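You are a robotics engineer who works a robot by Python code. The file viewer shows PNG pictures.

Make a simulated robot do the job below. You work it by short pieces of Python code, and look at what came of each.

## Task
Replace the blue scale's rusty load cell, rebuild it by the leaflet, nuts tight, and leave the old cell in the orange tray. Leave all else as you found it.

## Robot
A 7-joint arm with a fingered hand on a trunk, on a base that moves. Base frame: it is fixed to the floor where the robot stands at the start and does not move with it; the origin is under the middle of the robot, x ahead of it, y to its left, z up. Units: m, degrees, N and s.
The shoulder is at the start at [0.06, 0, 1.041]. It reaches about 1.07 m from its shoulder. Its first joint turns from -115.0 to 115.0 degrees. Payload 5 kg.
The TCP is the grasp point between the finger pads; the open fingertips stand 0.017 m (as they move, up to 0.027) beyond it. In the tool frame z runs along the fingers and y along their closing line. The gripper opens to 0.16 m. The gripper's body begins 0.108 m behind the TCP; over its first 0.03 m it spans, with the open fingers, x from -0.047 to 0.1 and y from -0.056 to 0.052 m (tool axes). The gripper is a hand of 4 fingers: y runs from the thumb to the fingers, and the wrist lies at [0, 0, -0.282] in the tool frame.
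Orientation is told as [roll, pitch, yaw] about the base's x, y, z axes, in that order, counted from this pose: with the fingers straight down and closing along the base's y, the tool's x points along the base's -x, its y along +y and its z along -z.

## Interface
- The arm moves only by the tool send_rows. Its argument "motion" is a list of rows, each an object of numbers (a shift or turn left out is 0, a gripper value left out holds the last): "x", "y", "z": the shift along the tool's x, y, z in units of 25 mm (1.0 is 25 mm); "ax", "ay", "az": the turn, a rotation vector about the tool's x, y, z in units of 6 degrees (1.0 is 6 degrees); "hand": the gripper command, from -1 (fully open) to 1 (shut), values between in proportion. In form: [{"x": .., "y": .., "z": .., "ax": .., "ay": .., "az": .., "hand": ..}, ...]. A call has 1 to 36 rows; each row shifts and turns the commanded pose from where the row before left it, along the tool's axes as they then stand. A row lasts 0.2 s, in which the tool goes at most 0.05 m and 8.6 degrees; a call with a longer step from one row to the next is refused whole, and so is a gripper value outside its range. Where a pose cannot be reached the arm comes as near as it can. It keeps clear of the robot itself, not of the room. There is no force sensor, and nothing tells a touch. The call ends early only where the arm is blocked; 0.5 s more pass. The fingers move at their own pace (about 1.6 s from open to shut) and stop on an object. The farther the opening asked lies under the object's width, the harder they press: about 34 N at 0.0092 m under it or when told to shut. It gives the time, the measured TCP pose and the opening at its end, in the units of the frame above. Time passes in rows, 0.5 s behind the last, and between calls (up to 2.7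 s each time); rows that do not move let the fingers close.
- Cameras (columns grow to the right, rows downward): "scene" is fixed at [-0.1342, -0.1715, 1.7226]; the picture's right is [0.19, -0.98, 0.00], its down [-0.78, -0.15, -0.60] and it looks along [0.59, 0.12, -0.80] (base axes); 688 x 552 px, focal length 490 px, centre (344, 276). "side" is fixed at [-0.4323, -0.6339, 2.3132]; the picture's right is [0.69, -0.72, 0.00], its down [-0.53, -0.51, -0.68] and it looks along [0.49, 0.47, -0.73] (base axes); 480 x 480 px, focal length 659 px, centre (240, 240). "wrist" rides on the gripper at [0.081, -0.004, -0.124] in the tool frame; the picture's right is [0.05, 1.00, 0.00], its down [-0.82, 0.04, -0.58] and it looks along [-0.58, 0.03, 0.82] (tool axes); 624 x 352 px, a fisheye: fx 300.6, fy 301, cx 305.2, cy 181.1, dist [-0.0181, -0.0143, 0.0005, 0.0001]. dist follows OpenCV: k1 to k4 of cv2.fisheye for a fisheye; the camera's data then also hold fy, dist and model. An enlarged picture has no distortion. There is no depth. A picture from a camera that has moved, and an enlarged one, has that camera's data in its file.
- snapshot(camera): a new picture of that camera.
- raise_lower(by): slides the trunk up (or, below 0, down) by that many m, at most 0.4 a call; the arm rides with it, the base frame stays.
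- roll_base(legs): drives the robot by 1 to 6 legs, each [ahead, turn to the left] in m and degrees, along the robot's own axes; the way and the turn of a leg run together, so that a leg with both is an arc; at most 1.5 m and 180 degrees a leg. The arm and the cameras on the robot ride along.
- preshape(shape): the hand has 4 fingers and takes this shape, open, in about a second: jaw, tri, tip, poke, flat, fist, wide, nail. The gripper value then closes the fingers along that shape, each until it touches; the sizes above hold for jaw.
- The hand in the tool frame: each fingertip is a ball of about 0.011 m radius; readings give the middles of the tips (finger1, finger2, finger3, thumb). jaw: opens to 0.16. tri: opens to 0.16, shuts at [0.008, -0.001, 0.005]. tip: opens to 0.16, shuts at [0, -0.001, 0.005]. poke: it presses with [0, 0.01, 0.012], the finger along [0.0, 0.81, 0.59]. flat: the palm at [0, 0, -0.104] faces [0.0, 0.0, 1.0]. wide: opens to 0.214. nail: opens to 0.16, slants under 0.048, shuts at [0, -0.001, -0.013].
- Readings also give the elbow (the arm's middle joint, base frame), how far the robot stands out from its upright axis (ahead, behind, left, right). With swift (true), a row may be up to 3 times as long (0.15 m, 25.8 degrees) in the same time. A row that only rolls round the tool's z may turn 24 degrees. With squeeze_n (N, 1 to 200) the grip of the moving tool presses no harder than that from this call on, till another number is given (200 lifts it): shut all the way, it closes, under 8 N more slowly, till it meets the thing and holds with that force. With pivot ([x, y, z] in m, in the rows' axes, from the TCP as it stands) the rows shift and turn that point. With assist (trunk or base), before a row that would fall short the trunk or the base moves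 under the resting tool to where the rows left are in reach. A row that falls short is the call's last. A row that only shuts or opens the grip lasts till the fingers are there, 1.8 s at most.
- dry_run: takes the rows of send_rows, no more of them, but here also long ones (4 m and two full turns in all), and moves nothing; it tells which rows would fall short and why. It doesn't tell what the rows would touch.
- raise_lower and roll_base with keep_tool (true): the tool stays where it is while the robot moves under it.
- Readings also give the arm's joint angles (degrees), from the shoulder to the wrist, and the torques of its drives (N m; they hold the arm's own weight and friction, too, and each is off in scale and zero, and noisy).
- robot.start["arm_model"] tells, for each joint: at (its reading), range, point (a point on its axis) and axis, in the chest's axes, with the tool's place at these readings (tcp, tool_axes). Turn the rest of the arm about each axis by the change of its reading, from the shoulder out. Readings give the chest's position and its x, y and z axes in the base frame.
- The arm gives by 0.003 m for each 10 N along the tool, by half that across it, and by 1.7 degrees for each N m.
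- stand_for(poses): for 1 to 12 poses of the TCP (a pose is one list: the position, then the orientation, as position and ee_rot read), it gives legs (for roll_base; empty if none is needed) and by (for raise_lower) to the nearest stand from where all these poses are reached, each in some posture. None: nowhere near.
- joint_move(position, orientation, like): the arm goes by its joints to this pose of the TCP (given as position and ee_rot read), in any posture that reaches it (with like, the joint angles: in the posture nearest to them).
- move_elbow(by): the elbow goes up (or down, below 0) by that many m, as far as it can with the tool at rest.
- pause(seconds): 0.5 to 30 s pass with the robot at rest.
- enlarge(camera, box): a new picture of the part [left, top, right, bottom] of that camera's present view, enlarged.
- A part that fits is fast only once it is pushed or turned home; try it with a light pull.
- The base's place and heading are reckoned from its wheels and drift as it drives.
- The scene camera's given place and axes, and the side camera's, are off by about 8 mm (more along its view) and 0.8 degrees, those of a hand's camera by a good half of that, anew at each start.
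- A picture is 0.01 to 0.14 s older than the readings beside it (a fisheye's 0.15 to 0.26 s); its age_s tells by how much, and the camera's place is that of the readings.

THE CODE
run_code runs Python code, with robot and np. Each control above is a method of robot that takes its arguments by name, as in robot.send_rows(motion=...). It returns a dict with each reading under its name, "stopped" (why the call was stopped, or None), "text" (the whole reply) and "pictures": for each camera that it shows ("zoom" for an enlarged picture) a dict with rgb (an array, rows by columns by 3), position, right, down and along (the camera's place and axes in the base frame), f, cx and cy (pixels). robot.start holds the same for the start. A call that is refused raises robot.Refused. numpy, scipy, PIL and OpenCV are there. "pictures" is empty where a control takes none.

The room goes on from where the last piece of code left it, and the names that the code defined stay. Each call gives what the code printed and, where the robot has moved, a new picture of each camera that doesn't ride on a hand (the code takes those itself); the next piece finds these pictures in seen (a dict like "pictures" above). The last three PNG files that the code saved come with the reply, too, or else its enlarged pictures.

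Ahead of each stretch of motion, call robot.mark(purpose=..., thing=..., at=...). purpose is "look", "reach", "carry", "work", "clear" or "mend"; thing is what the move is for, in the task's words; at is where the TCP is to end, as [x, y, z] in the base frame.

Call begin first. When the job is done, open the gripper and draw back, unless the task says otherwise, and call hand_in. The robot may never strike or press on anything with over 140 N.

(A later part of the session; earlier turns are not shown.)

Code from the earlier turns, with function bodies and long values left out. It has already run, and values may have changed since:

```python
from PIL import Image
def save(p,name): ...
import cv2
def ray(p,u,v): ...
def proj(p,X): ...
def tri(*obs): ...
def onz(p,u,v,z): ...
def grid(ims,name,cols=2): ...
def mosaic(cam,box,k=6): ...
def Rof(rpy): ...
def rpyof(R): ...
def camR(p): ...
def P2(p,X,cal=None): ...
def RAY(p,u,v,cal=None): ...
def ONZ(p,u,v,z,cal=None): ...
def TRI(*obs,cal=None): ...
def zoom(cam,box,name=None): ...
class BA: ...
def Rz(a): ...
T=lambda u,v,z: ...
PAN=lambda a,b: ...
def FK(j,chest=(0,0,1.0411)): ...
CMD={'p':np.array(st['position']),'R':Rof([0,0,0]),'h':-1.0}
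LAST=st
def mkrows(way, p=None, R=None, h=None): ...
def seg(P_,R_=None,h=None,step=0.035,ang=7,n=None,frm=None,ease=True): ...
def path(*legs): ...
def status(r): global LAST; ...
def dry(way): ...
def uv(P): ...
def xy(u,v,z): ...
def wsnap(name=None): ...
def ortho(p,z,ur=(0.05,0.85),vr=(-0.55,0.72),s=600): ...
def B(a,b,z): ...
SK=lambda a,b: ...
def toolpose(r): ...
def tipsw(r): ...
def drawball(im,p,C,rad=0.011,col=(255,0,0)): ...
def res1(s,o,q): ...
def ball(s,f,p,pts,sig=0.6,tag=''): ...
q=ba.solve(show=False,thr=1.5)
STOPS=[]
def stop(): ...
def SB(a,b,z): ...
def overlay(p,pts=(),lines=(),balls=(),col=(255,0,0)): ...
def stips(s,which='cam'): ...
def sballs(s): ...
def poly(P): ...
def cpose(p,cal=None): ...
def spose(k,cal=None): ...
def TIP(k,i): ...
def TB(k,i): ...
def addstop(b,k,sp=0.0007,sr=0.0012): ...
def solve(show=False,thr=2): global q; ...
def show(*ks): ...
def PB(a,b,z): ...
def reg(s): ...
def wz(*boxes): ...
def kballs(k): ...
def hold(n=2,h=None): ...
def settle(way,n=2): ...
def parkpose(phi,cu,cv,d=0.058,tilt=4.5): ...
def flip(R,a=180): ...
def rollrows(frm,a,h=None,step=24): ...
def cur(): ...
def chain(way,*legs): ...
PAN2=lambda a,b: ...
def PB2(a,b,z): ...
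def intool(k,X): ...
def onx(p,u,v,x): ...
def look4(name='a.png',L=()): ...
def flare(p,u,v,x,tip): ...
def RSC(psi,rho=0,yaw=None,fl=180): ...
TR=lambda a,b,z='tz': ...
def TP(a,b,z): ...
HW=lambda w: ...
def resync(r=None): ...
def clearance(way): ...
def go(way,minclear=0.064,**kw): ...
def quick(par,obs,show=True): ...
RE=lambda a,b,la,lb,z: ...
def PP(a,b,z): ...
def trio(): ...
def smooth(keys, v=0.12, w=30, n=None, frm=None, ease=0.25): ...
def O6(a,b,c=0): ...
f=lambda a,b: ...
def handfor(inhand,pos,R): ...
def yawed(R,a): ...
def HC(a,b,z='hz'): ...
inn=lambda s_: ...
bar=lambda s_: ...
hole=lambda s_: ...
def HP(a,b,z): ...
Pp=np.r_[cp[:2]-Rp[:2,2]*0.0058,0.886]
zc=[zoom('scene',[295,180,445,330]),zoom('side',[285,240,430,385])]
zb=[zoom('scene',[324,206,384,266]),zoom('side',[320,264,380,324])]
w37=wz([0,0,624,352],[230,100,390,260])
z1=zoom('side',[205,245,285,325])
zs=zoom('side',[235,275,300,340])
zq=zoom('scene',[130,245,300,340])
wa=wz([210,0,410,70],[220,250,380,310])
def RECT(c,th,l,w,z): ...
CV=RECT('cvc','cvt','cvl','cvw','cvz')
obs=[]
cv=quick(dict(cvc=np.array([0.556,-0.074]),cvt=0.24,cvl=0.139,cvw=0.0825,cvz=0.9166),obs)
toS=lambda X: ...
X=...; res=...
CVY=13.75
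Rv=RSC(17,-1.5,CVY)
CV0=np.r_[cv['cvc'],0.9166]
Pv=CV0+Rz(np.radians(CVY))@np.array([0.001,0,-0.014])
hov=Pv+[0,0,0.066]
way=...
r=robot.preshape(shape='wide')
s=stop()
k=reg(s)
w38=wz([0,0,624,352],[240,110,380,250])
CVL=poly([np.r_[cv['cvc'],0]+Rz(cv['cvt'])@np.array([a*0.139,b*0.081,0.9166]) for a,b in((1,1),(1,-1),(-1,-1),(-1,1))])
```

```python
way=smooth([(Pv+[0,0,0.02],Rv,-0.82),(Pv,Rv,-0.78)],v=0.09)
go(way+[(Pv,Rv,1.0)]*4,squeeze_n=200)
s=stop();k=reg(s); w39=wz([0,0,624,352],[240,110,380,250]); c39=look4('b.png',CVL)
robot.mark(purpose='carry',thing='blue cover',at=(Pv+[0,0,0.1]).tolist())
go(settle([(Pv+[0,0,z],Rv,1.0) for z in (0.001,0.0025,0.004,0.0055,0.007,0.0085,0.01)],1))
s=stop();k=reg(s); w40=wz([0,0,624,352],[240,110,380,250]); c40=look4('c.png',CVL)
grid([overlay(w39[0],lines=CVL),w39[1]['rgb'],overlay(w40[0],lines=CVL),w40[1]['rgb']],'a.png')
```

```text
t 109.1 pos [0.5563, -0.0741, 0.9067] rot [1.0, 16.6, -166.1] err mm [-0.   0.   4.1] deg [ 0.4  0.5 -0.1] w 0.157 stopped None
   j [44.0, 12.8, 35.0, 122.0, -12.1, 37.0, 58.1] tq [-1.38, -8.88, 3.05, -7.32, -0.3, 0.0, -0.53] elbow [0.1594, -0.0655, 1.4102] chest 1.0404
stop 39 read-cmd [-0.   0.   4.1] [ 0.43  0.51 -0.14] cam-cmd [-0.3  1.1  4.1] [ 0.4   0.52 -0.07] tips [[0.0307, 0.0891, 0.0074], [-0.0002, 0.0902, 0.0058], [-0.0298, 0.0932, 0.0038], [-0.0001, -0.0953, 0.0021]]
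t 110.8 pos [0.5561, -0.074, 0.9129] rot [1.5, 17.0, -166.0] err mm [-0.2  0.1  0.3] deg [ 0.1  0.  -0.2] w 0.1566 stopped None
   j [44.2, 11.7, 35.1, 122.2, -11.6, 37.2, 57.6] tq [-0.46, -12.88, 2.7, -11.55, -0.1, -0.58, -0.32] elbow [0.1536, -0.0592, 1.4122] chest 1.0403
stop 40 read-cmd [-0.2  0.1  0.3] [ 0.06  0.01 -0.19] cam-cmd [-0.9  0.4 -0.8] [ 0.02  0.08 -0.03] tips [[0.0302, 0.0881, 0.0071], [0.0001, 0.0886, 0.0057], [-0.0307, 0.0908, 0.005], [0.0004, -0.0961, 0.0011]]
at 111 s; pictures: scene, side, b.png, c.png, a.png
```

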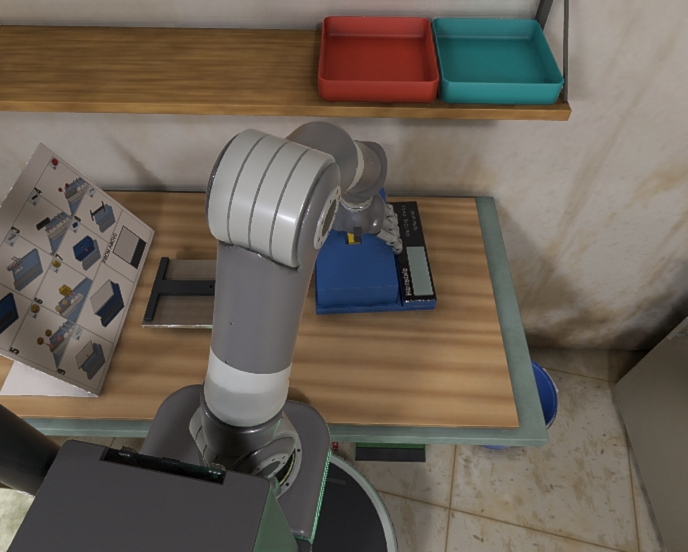

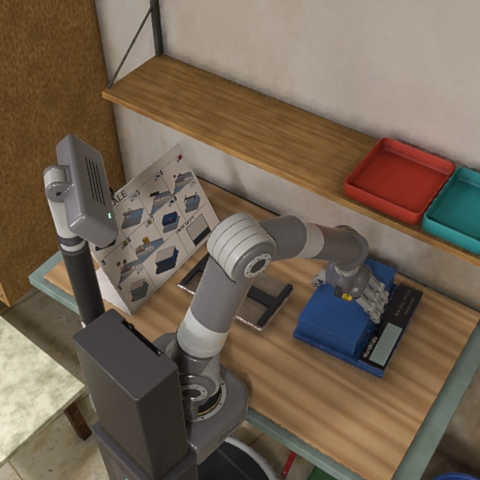

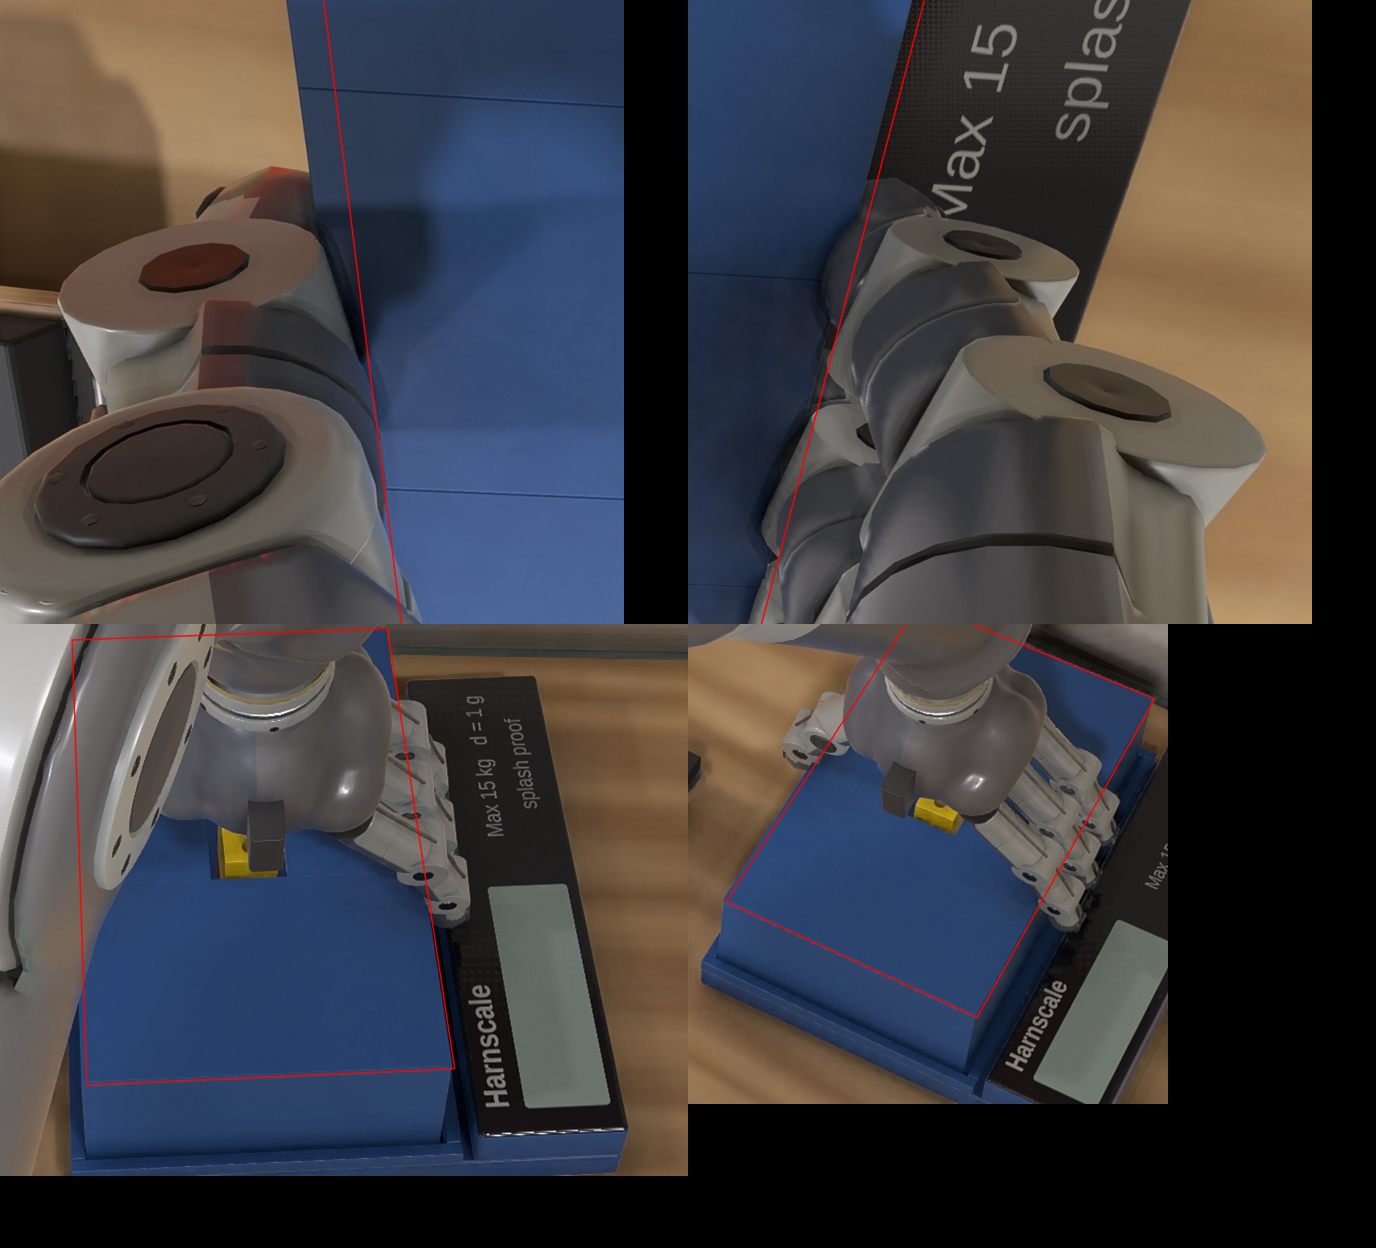

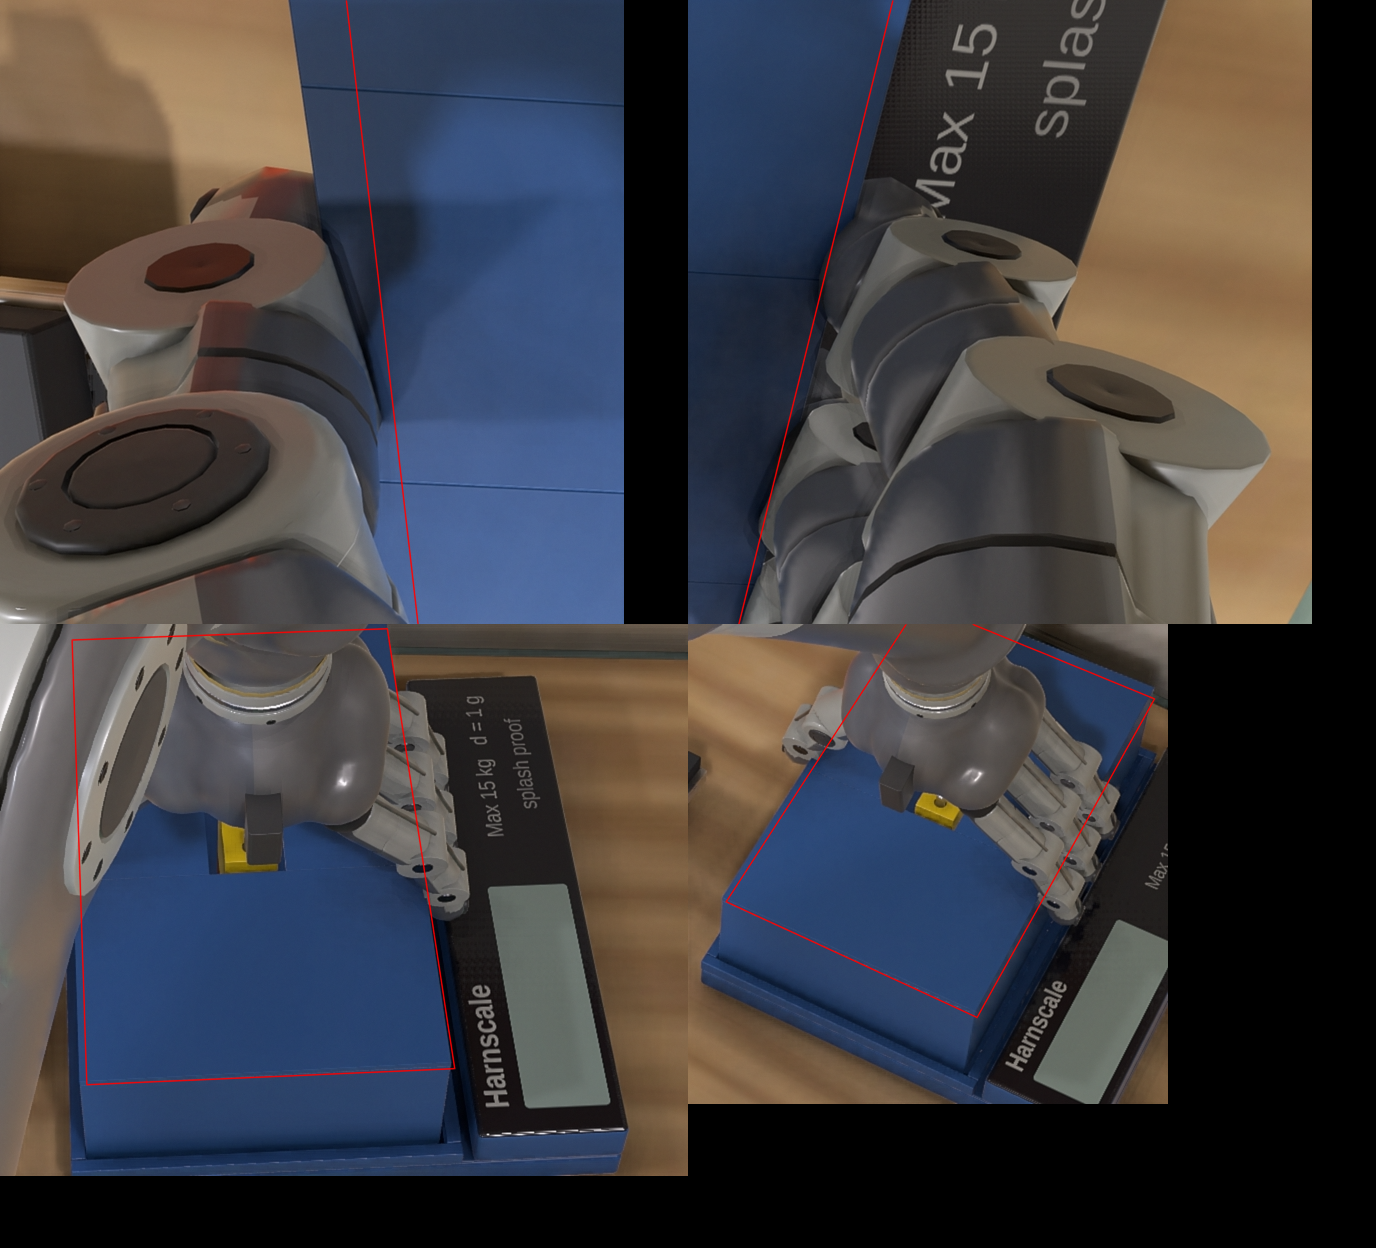

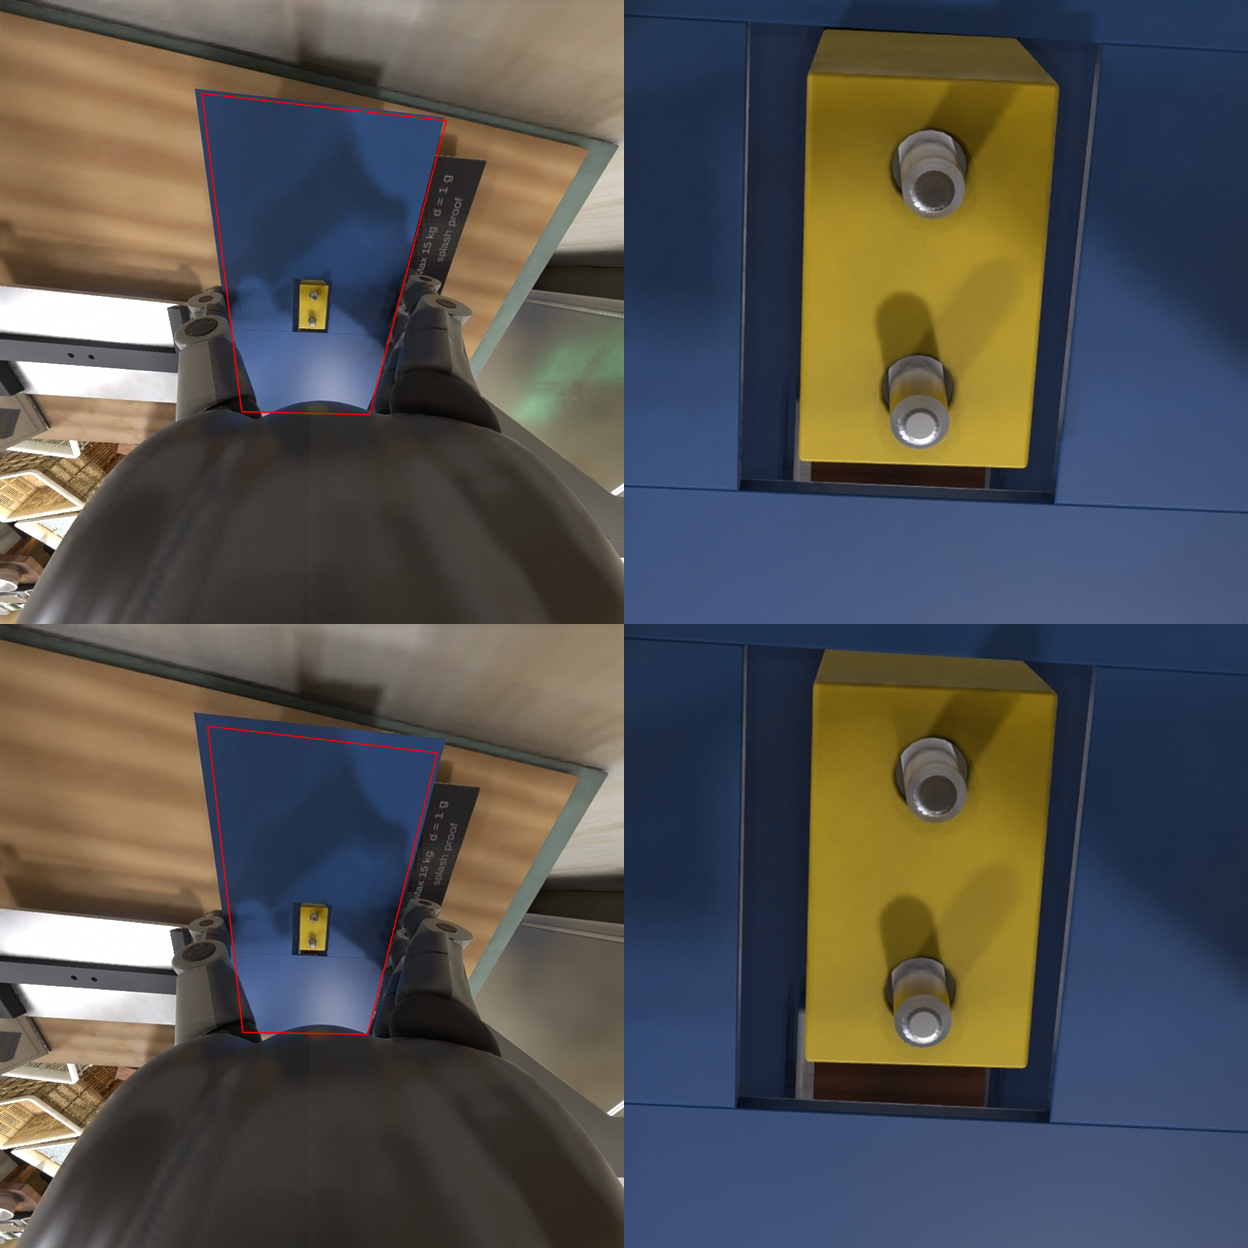

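```python
COV_GRASP=dict(P=Pv.copy(),R=Rv.copy())
way=smooth([(Pv+[0,0,0.112],Rv,1.0)],v=0.06)
print(len(way),clearance(way))
go(settle(way,1))
s=stop();k=reg(s); w41=wz([0,0,624,352],[240,110,380,250])
z41=[zoom('scene',[290,150,450,320]),zoom('side',[285,220,430,385])]
grid([w41[0]['rgb'],w41[1]['rgb'],z41[0]['rgb'],z41[1]['rgb']],'a.png')
```

```text
12 0.0643230145944865
t 113.5 pos [0.5556, -0.0729, 1.0141] rot [1.5, 17.0, -166.0] err mm [-0.7  1.2 -0.5] deg [ 0.1  0.  -0.2] w 0.1566 stopped None
   j [46.0, 2.7, 35.1, 114.6, -8.9, 55.2, 47.1] tq [-0.28, -10.49, 1.29, -13.57, -0.02, -0.45, -0.35] elbow [0.1115, -0.0223, 1.4247] chest 1.0403
stop 41 read-cmd [-0.7  1.2 -0.5] [ 0.06  0.01 -0.19] cam-cmd [ 0.5  0.3 -0.1] [ 0.08 -0.09  0.06] tips [[0.0299, 0.0871, 0.007], [0.0003, 0.0888, 0.0072], [-0.0307, 0.0908, 0.005], [-0.0002, -0.0962, 0.0008]]
at 114 s; pictures: scene, side, a.png
```

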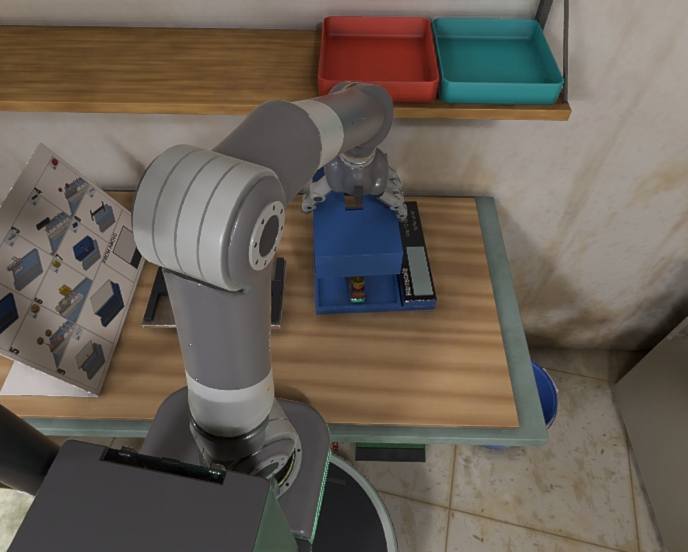

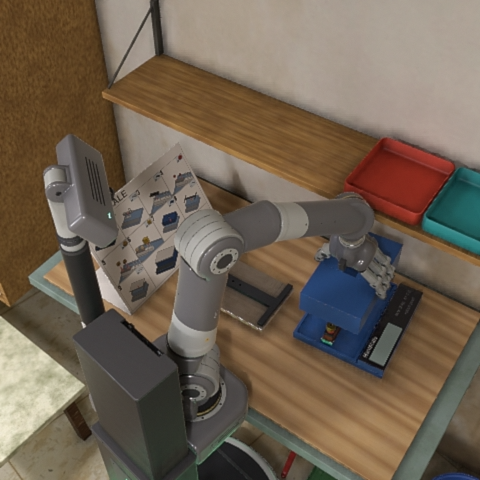

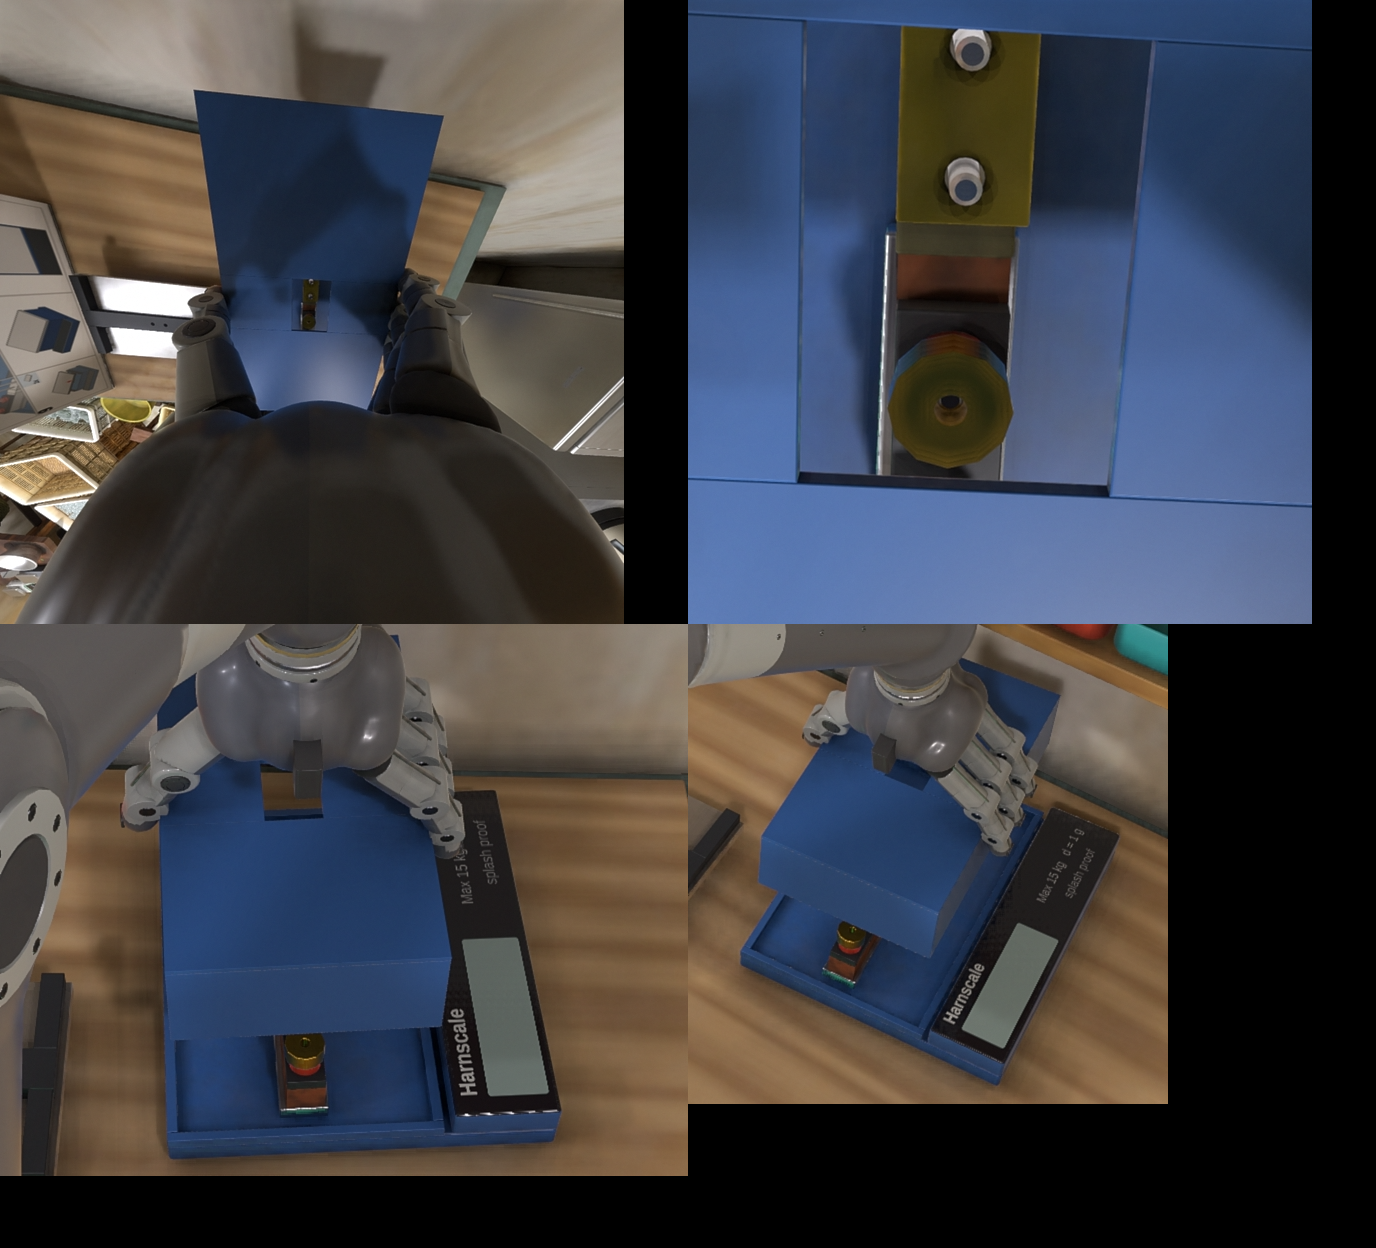

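```python
T1,r1=TRI((z41[0],450,334),(z41[1],250,288)); B1,r2=TRI((z41[0],441,404),(z41[1],246,331))
T2,r3=TRI((z41[0],163,350),(z41[1],75,215)); B2,r4=TRI((z41[0],168,416),(z41[1],73,260))
print(toS(T1),toS(B1),toS(T2),toS(B2),r1,r2,r3,r4)
for T_,(u_,v_) in ((T1,(441,404)),(T2,(168,416))):
    print([ (round(h,3),np.round(P2(z41[0],T_-[0,0,h])-[u_,v_],1)) for h in (0.066,0.07,0.074)])
Rk=RSC(17,-1.5,9.4)
Pk=xy(0.240,-0.376,0)+[0,0,0.9067-(0.844-0.8334)]
way=smooth([(xy(0.45,-0.25,1.014),RSC(17,-1.5,12.5),1.0),(xy(0.30,-0.35,1.0),RSC(17,-1.5,10),1.0),(Pk+[0.003,0.002,0.06],Rk,1.0),(Pk+[0,0,0.012],Rk,1.0)],v=0.12,w=30)
print(len(way),clearance(way)); r=dry(way)
```

```text
[-0.1372 -0.0778  1.0221] [-0.1298 -0.0805  0.9495] [-0.1304  0.0858  1.0087] [-0.124   0.0858  0.9367] [array([-0.1, -0.4]), array([-0.1,  0.2])] [array([-0.5, -4.1]), array([-1. ,  2.8])] [array([0.3, 1.4]), array([ 0.2, -0.9])] [array([0.1, 0.9]), array([ 0.2, -0.6])]
[(0.066, array([-2.2, -0.8])), (0.07, array([-2.9,  3.1])), (0.074, array([-3.5,  7.1]))]
[(0.066, array([-0.1,  3.4])), (0.07, array([0.2, 7.3])), (0.074, array([ 0.4, 11.1]))]
24 0.06496318189461203
every row is in reach
fingertips at the last pose, as now bent (base frame): [[0.342, -0.412, 0.913], [0.314, -0.419, 0.904], [0.285, -0.426, 0.897], [0.282, -0.235, 0.905]]
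at 114 s; pictures: scene, side
```

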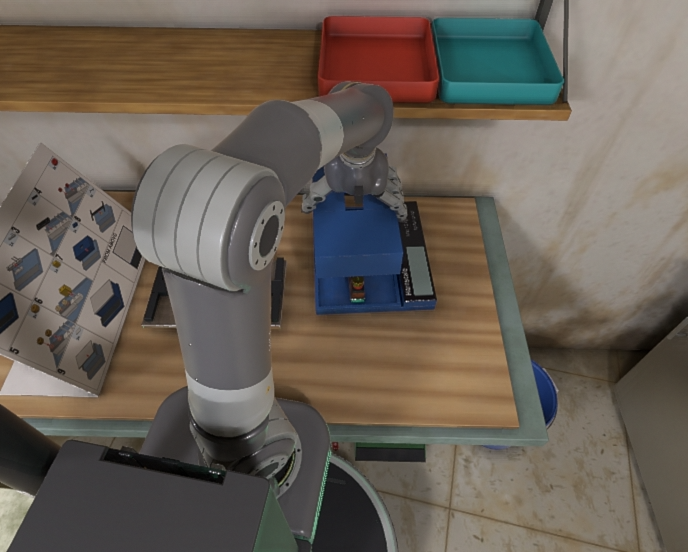

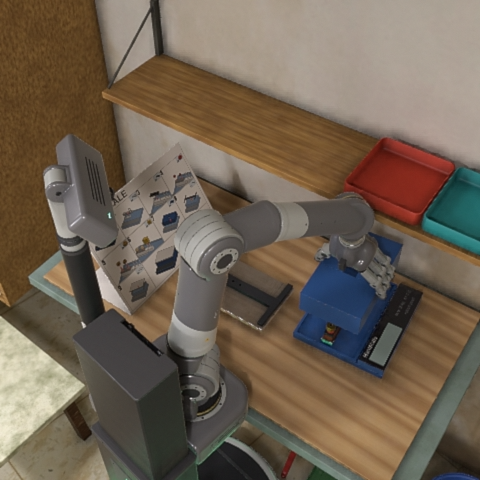

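```python
robot.mark(purpose='carry',thing='blue cover',at=(Pk-[0,0,0.006]).tolist())
go(settle(way,1))
s=stop();k=reg(s); w42=wz([0,0,624,352],[240,110,380,250])
z42=[zoom('scene',[300,190,440,325]),zoom('side',[285,245,425,385])]
z42b=[zoom('scene',[325,215,395,310]),zoom('side',[305,275,375,355])]
grid([z['rgb'] for z in z42+z42b],'a.png')
save(w42[0],'b.png')
```

```text
t 118.6 pos [0.2972, -0.3322, 0.9067] rot [1.5, 17.0, -169.9] err mm [-1.  -0.5 -1.4] deg [0.1 0.  0.3] w 0.1568 stopped None
   j [66.7, 3.5, 1.4, 131.0, 11.3, 49.0, -15.4] tq [0.21, -12.39, 0.55, -11.14, 0.33, 0.25, -0.36] elbow [0.086, -0.0572, 1.426] chest 1.0403
stop 42 read-cmd [-1.  -0.5 -1.4] [0.07 0.01 0.26] cam-cmd [-0.2  1.6 -1.1] [-0.01  0.07  0.21] tips [[0.0298, 0.0864, 0.0081], [0.0001, 0.0877, 0.0069], [-0.0307, 0.0908, 0.005], [-0.0002, -0.0962, 0.0008]]
at 119 s; pictures: scene, side, a.png, b.png
```

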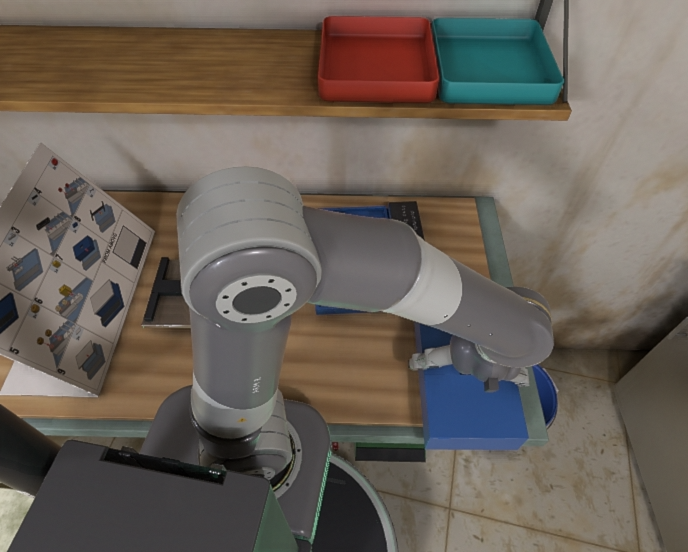

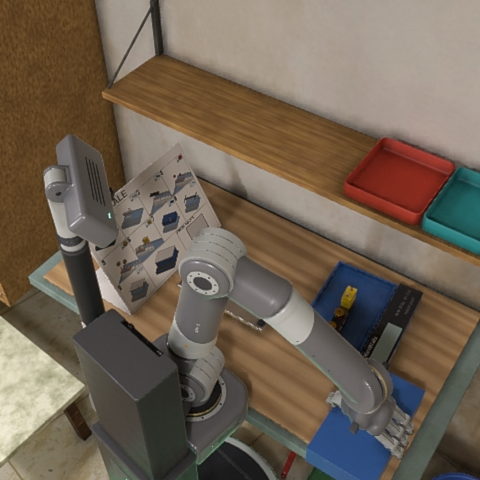

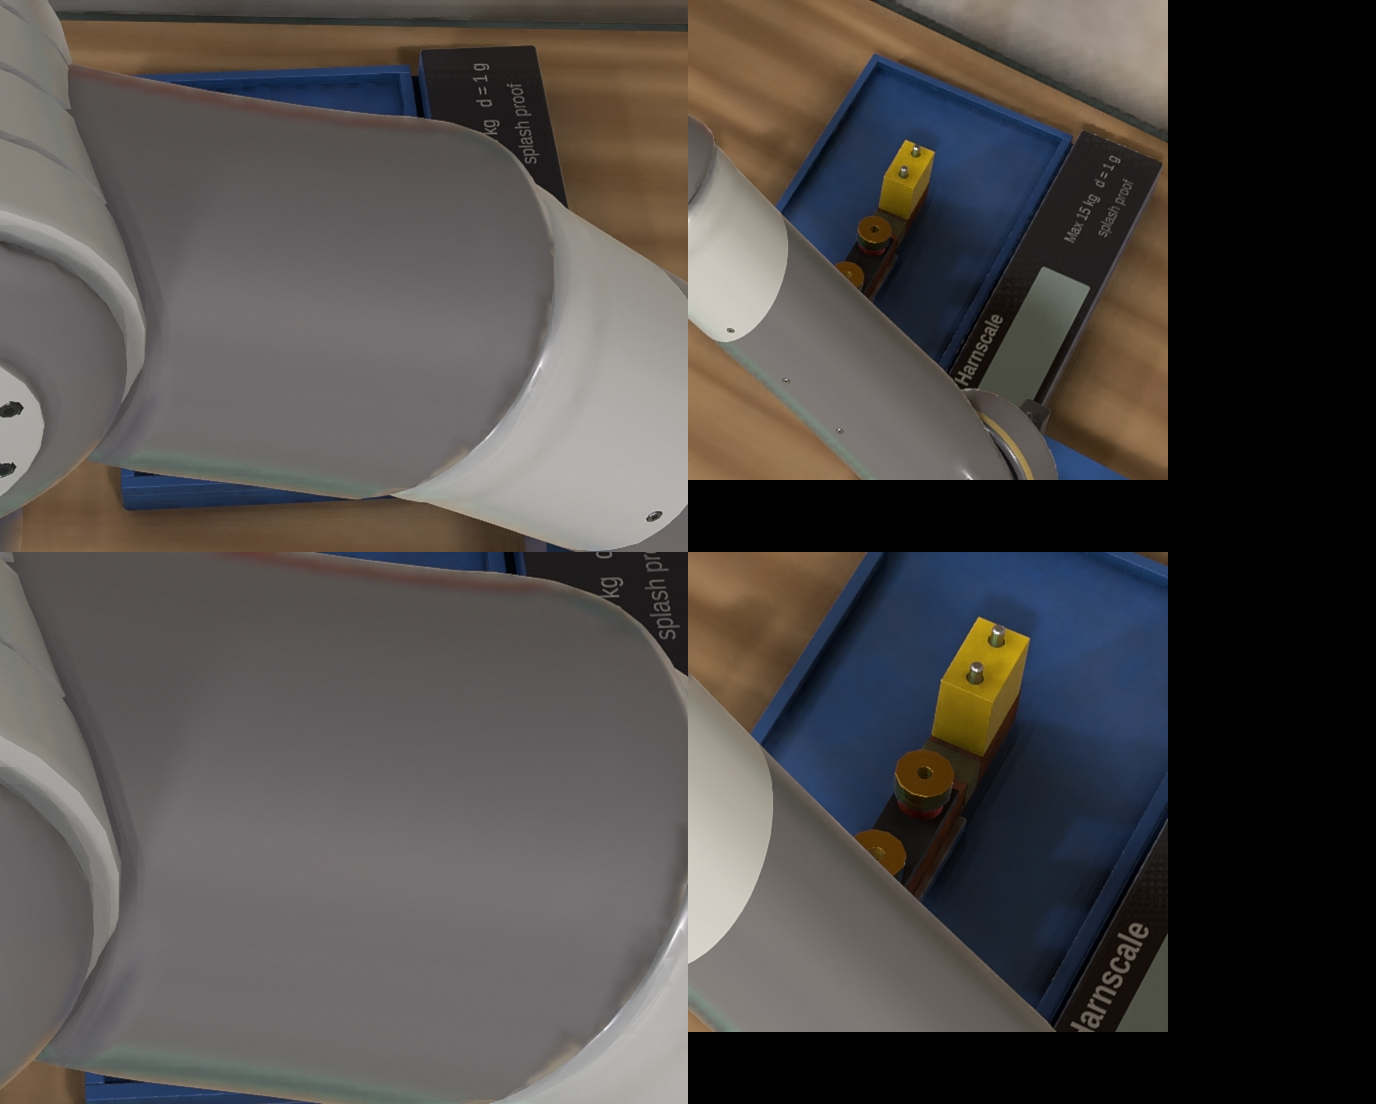

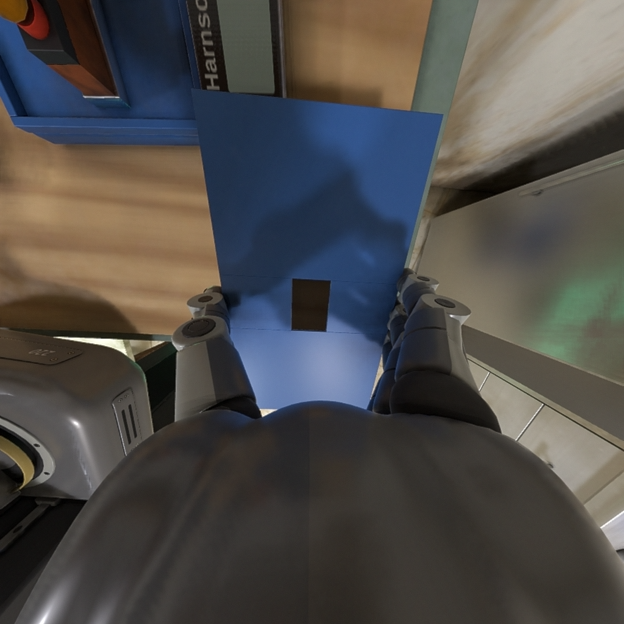

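```python
zz=[zoom('scene',[405,375,555,475]),zoom('side',[295,360,435,480])]
ce=lambda a,b,z:CMD['p']+CMD['R']@Rv.T@(np.r_[cv['cvc'],0]+Rz(cv['cvt'])@np.array([a*0.139,b*0.081,z])-(Pv+[0,0,0.0041]))
L=poly([ce(a,b,0.9166) for a,b in((1,1),(1,-1),(-1,-1),(-1,1))])+poly([ce(a,b,0.85) for a,b in((1,1),(1,-1),(-1,-1),(-1,1))])
grid([overlay(z,lines=L) for z in zz],'a.png')
print([np.round(uv(ce(a,b,0.85)),3) for a,b in((1,1),(1,-1),(-1,-1),(-1,1))])
```

```text
[array([ 0.378, -0.295,  0.851]), array([ 0.378, -0.457,  0.851]), array([ 0.1  , -0.457,  0.851]), array([ 0.1  , -0.295,  0.851])]
at 119 s; pictures: a.png
```

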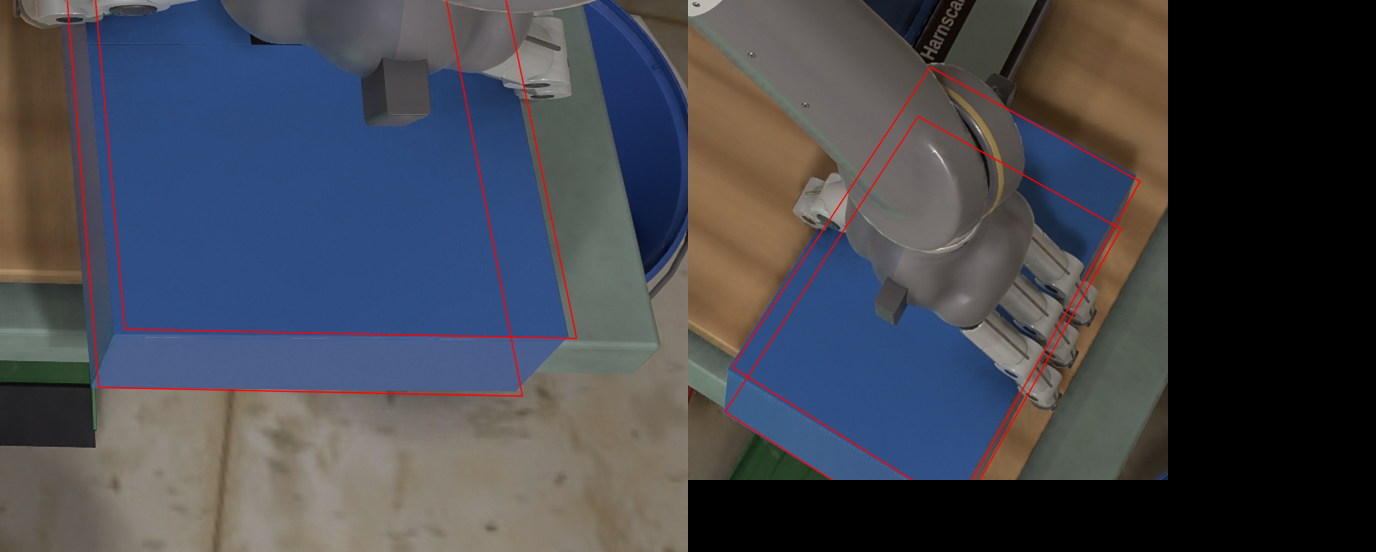

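```python
P0=CMD['p'].copy()
way=[(P0-[0,0,z],Rk,1.0) for z in (0.004,0.009,0.013,0.016,0.018,0.019,0.019)]
go(way)
COV_PARK=dict(P=CMD['p'].copy(),R=Rk.copy(),rd=LAST['position'])
robot.mark(purpose='clear',thing='blue cover',at=(CMD['p']+[0,0,0.0]).tolist())
go([(CMD['p'].copy(),Rk,-0.9)])
s=stop();k=reg(s); w43=wz([0,0,624,352],[240,110,380,250])
grid([w43[0]['rgb'],s['fish']['rgb']],'a.png')
```

```text
t 120.1 pos [0.2973, -0.3306, 0.8894] rot [1.5, 16.9, -170.1] err mm [-0.9  1.1  0.3] deg [0.  0.1 0.1] w 0.1564 stopped None
   j [66.7, 5.6, 1.3, 131.9, 13.4, 45.9, -16.4] tq [-0.37, -12.24, 0.76, -9.79, 0.23, 0.13, -0.38] elbow [0.0924, -0.0696, 1.4235] chest 1.0403
t 121.8 pos [0.2973, -0.3306, 0.8893] rot [1.5, 17.0, -170.1] err mm [-0.9  1.1  0.2] deg [0.1 0.  0.1] w 0.2054 stopped None
   j [66.7, 5.5, 1.3, 132.0, 13.7, 45.7, -16.6] tq [-0.22, -10.99, 1.11, -9.33, 0.17, 0.14, -0.35] elbow [0.0924, -0.0696, 1.4235] chest 1.0403
stop 43 read-cmd [-0.9  1.1  0.2] [0.07 0.01 0.06] cam-cmd [-1.4  0.9  0.2] [-0.07 -0.06  0.16] tips [[0.0304, 0.111, -0.0085], [0.0005, 0.1117, -0.008], [-0.0297, 0.1124, -0.0083], [0.0001, -0.1141, -0.0115]]
at 122 s; pictures: scene, side, a.png
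```

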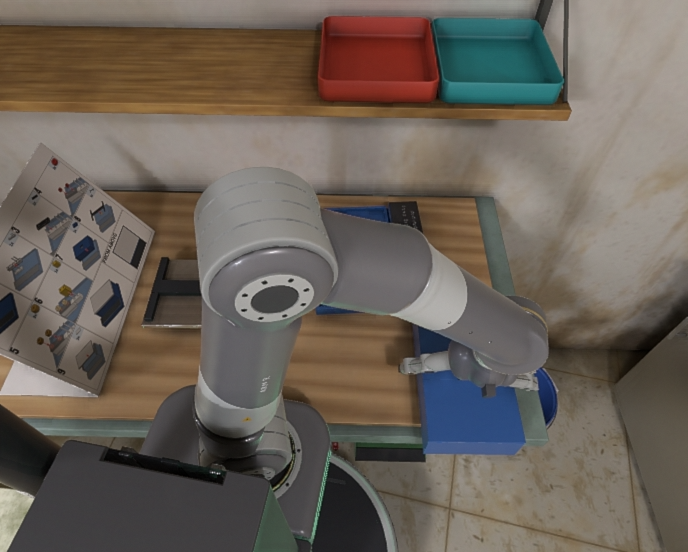

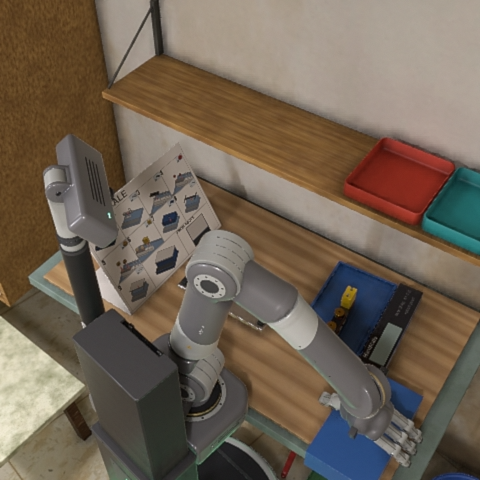

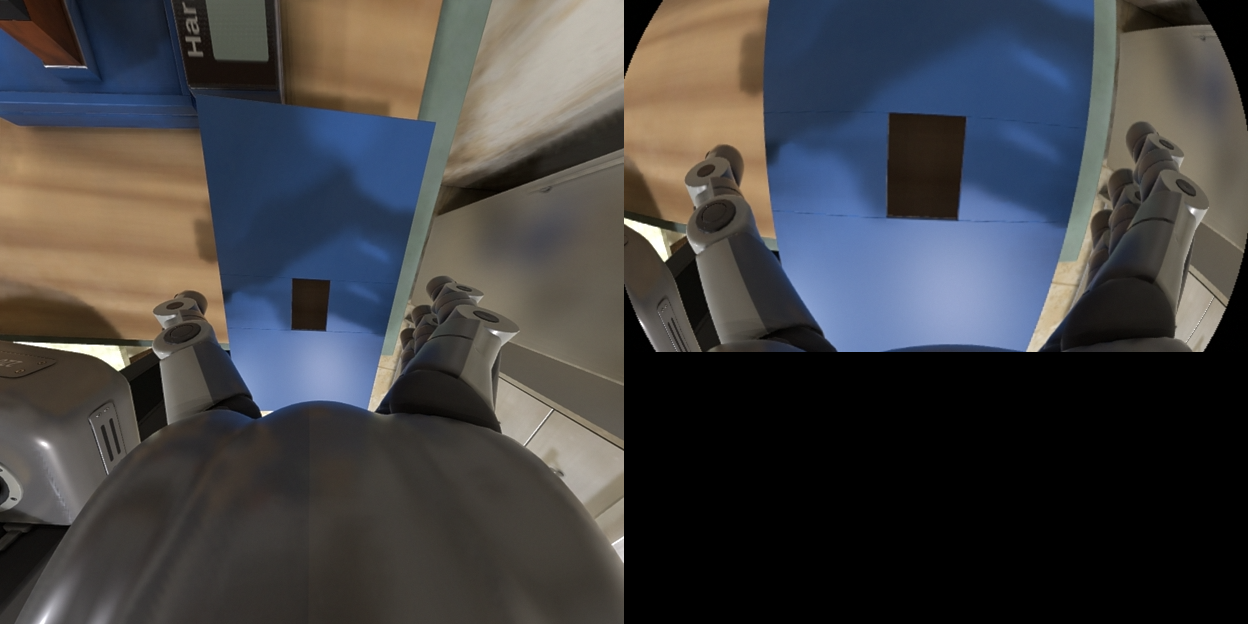

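```python
zs=[zoom('scene',[310,0,580,125]),zoom('side',[335,125,480,260]),zoom('side',[20,130,220,330]),zoom('scene',[0,130,200,430])]
grid([z['rgb'] for z in zs],'a.png')
zs=[zoom('scene',[300,400,600,552]),zoom('side',[0,290,190,480]),zoom('side',[180,380,400,480]),zoom('scene',[0,380,200,552])]
grid([z['rgb'] for z in zs],'b.png')
```

```text
at 122 s; pictures: a.png, b.png
```

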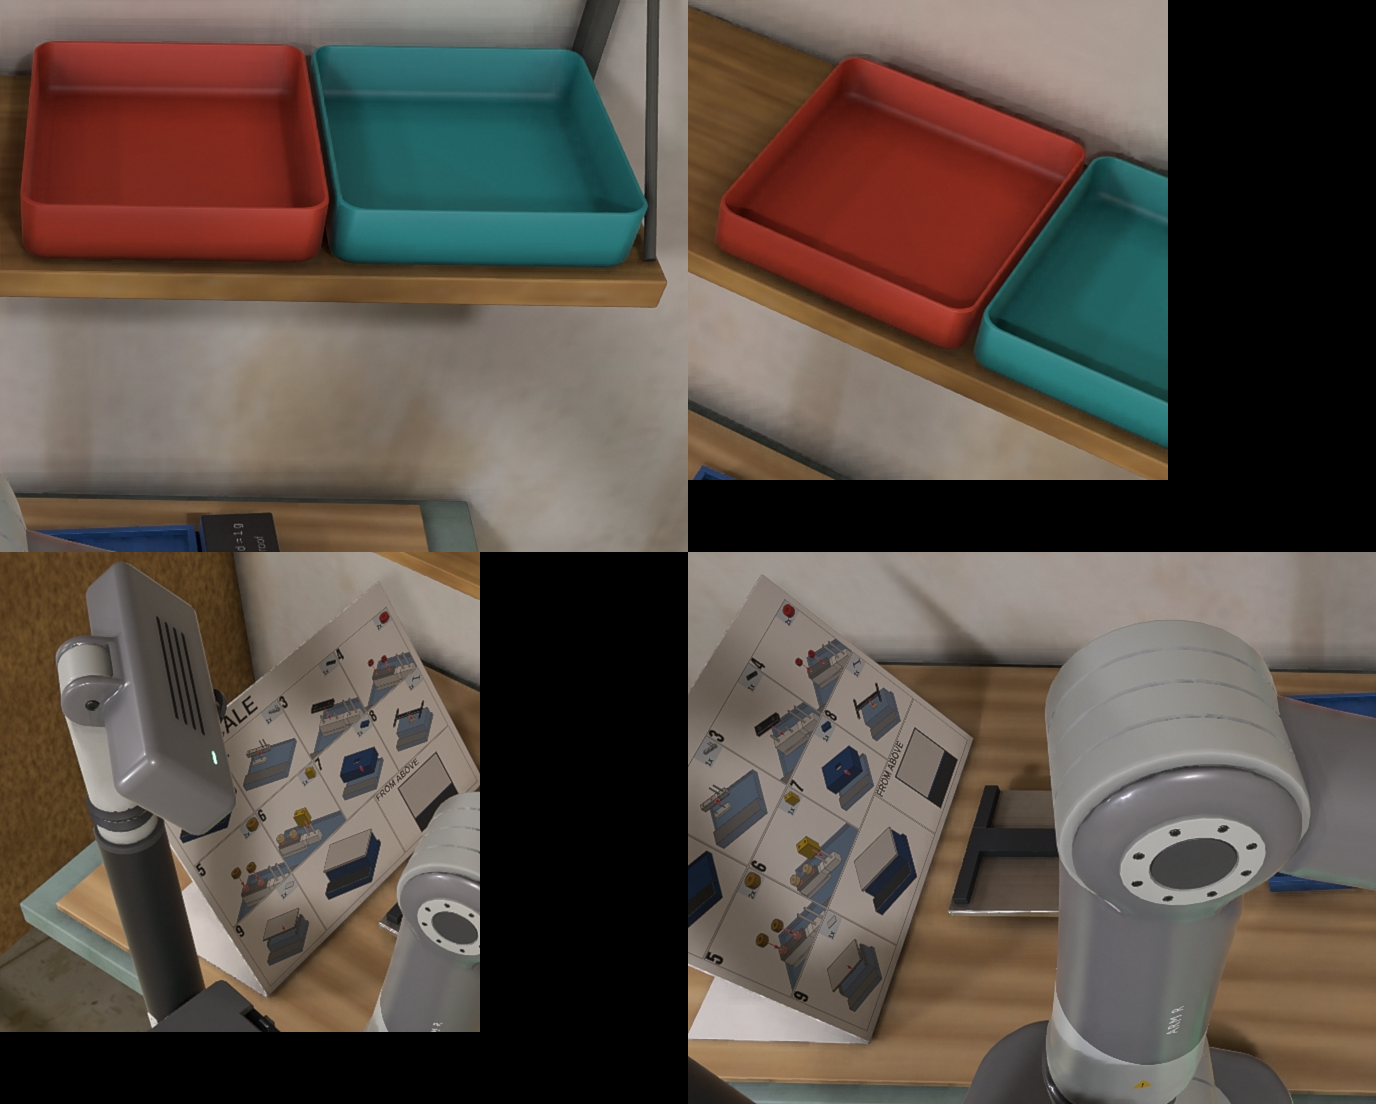

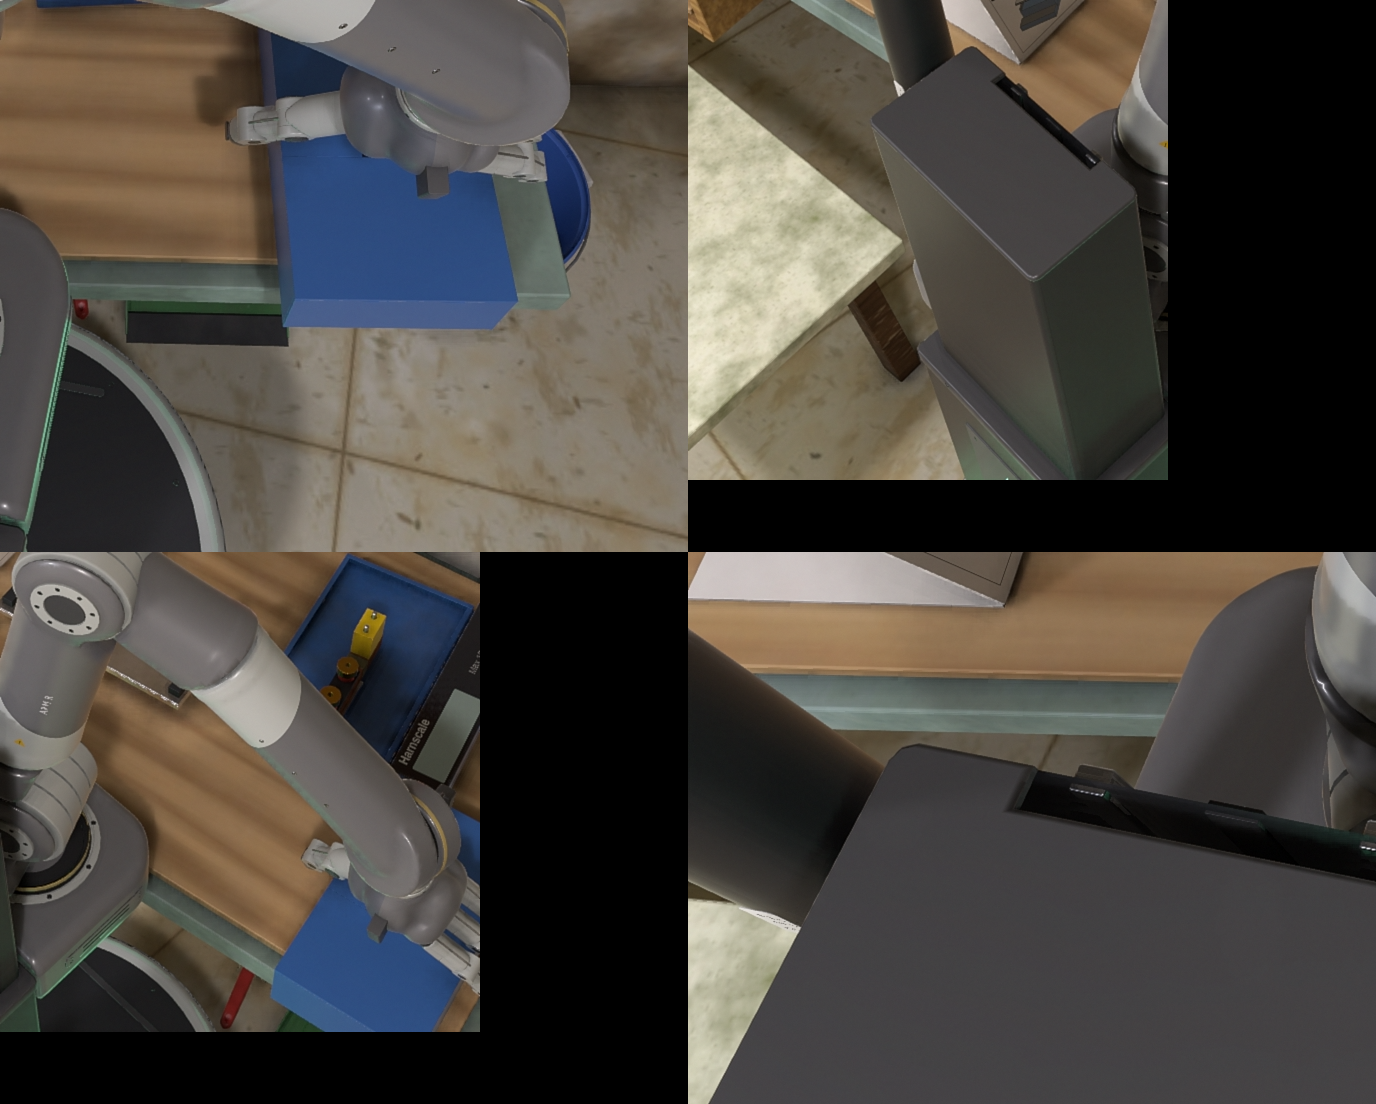

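```python
P=robot.start['pictures']; print({k:v['rgb'].shape for k,v in P.items()})
up=lambda a,f:cv2.resize(a,None,fx=f,fy=f,interpolation=cv2.INTER_CUBIC)
Image.fromarray(up(P['scene']['rgb'],2)).save('a.png'); Image.fromarray(up(P['side']['rgb'],2.5)).save('b.png')
ims=[cv2.resize(s_['fish']['rgb'],(468,264)) for s_ in STOPS[:44:2]]
grid([cv2.resize(P['wrist']['rgb'],(468,264))]+ims,'c.png',4)
```

```text
{'scene': (552, 688, 3), 'wrist': (352, 624, 3), 'side': (480, 480, 3)}
at 122 s; pictures: a.png, b.png, c.png
```

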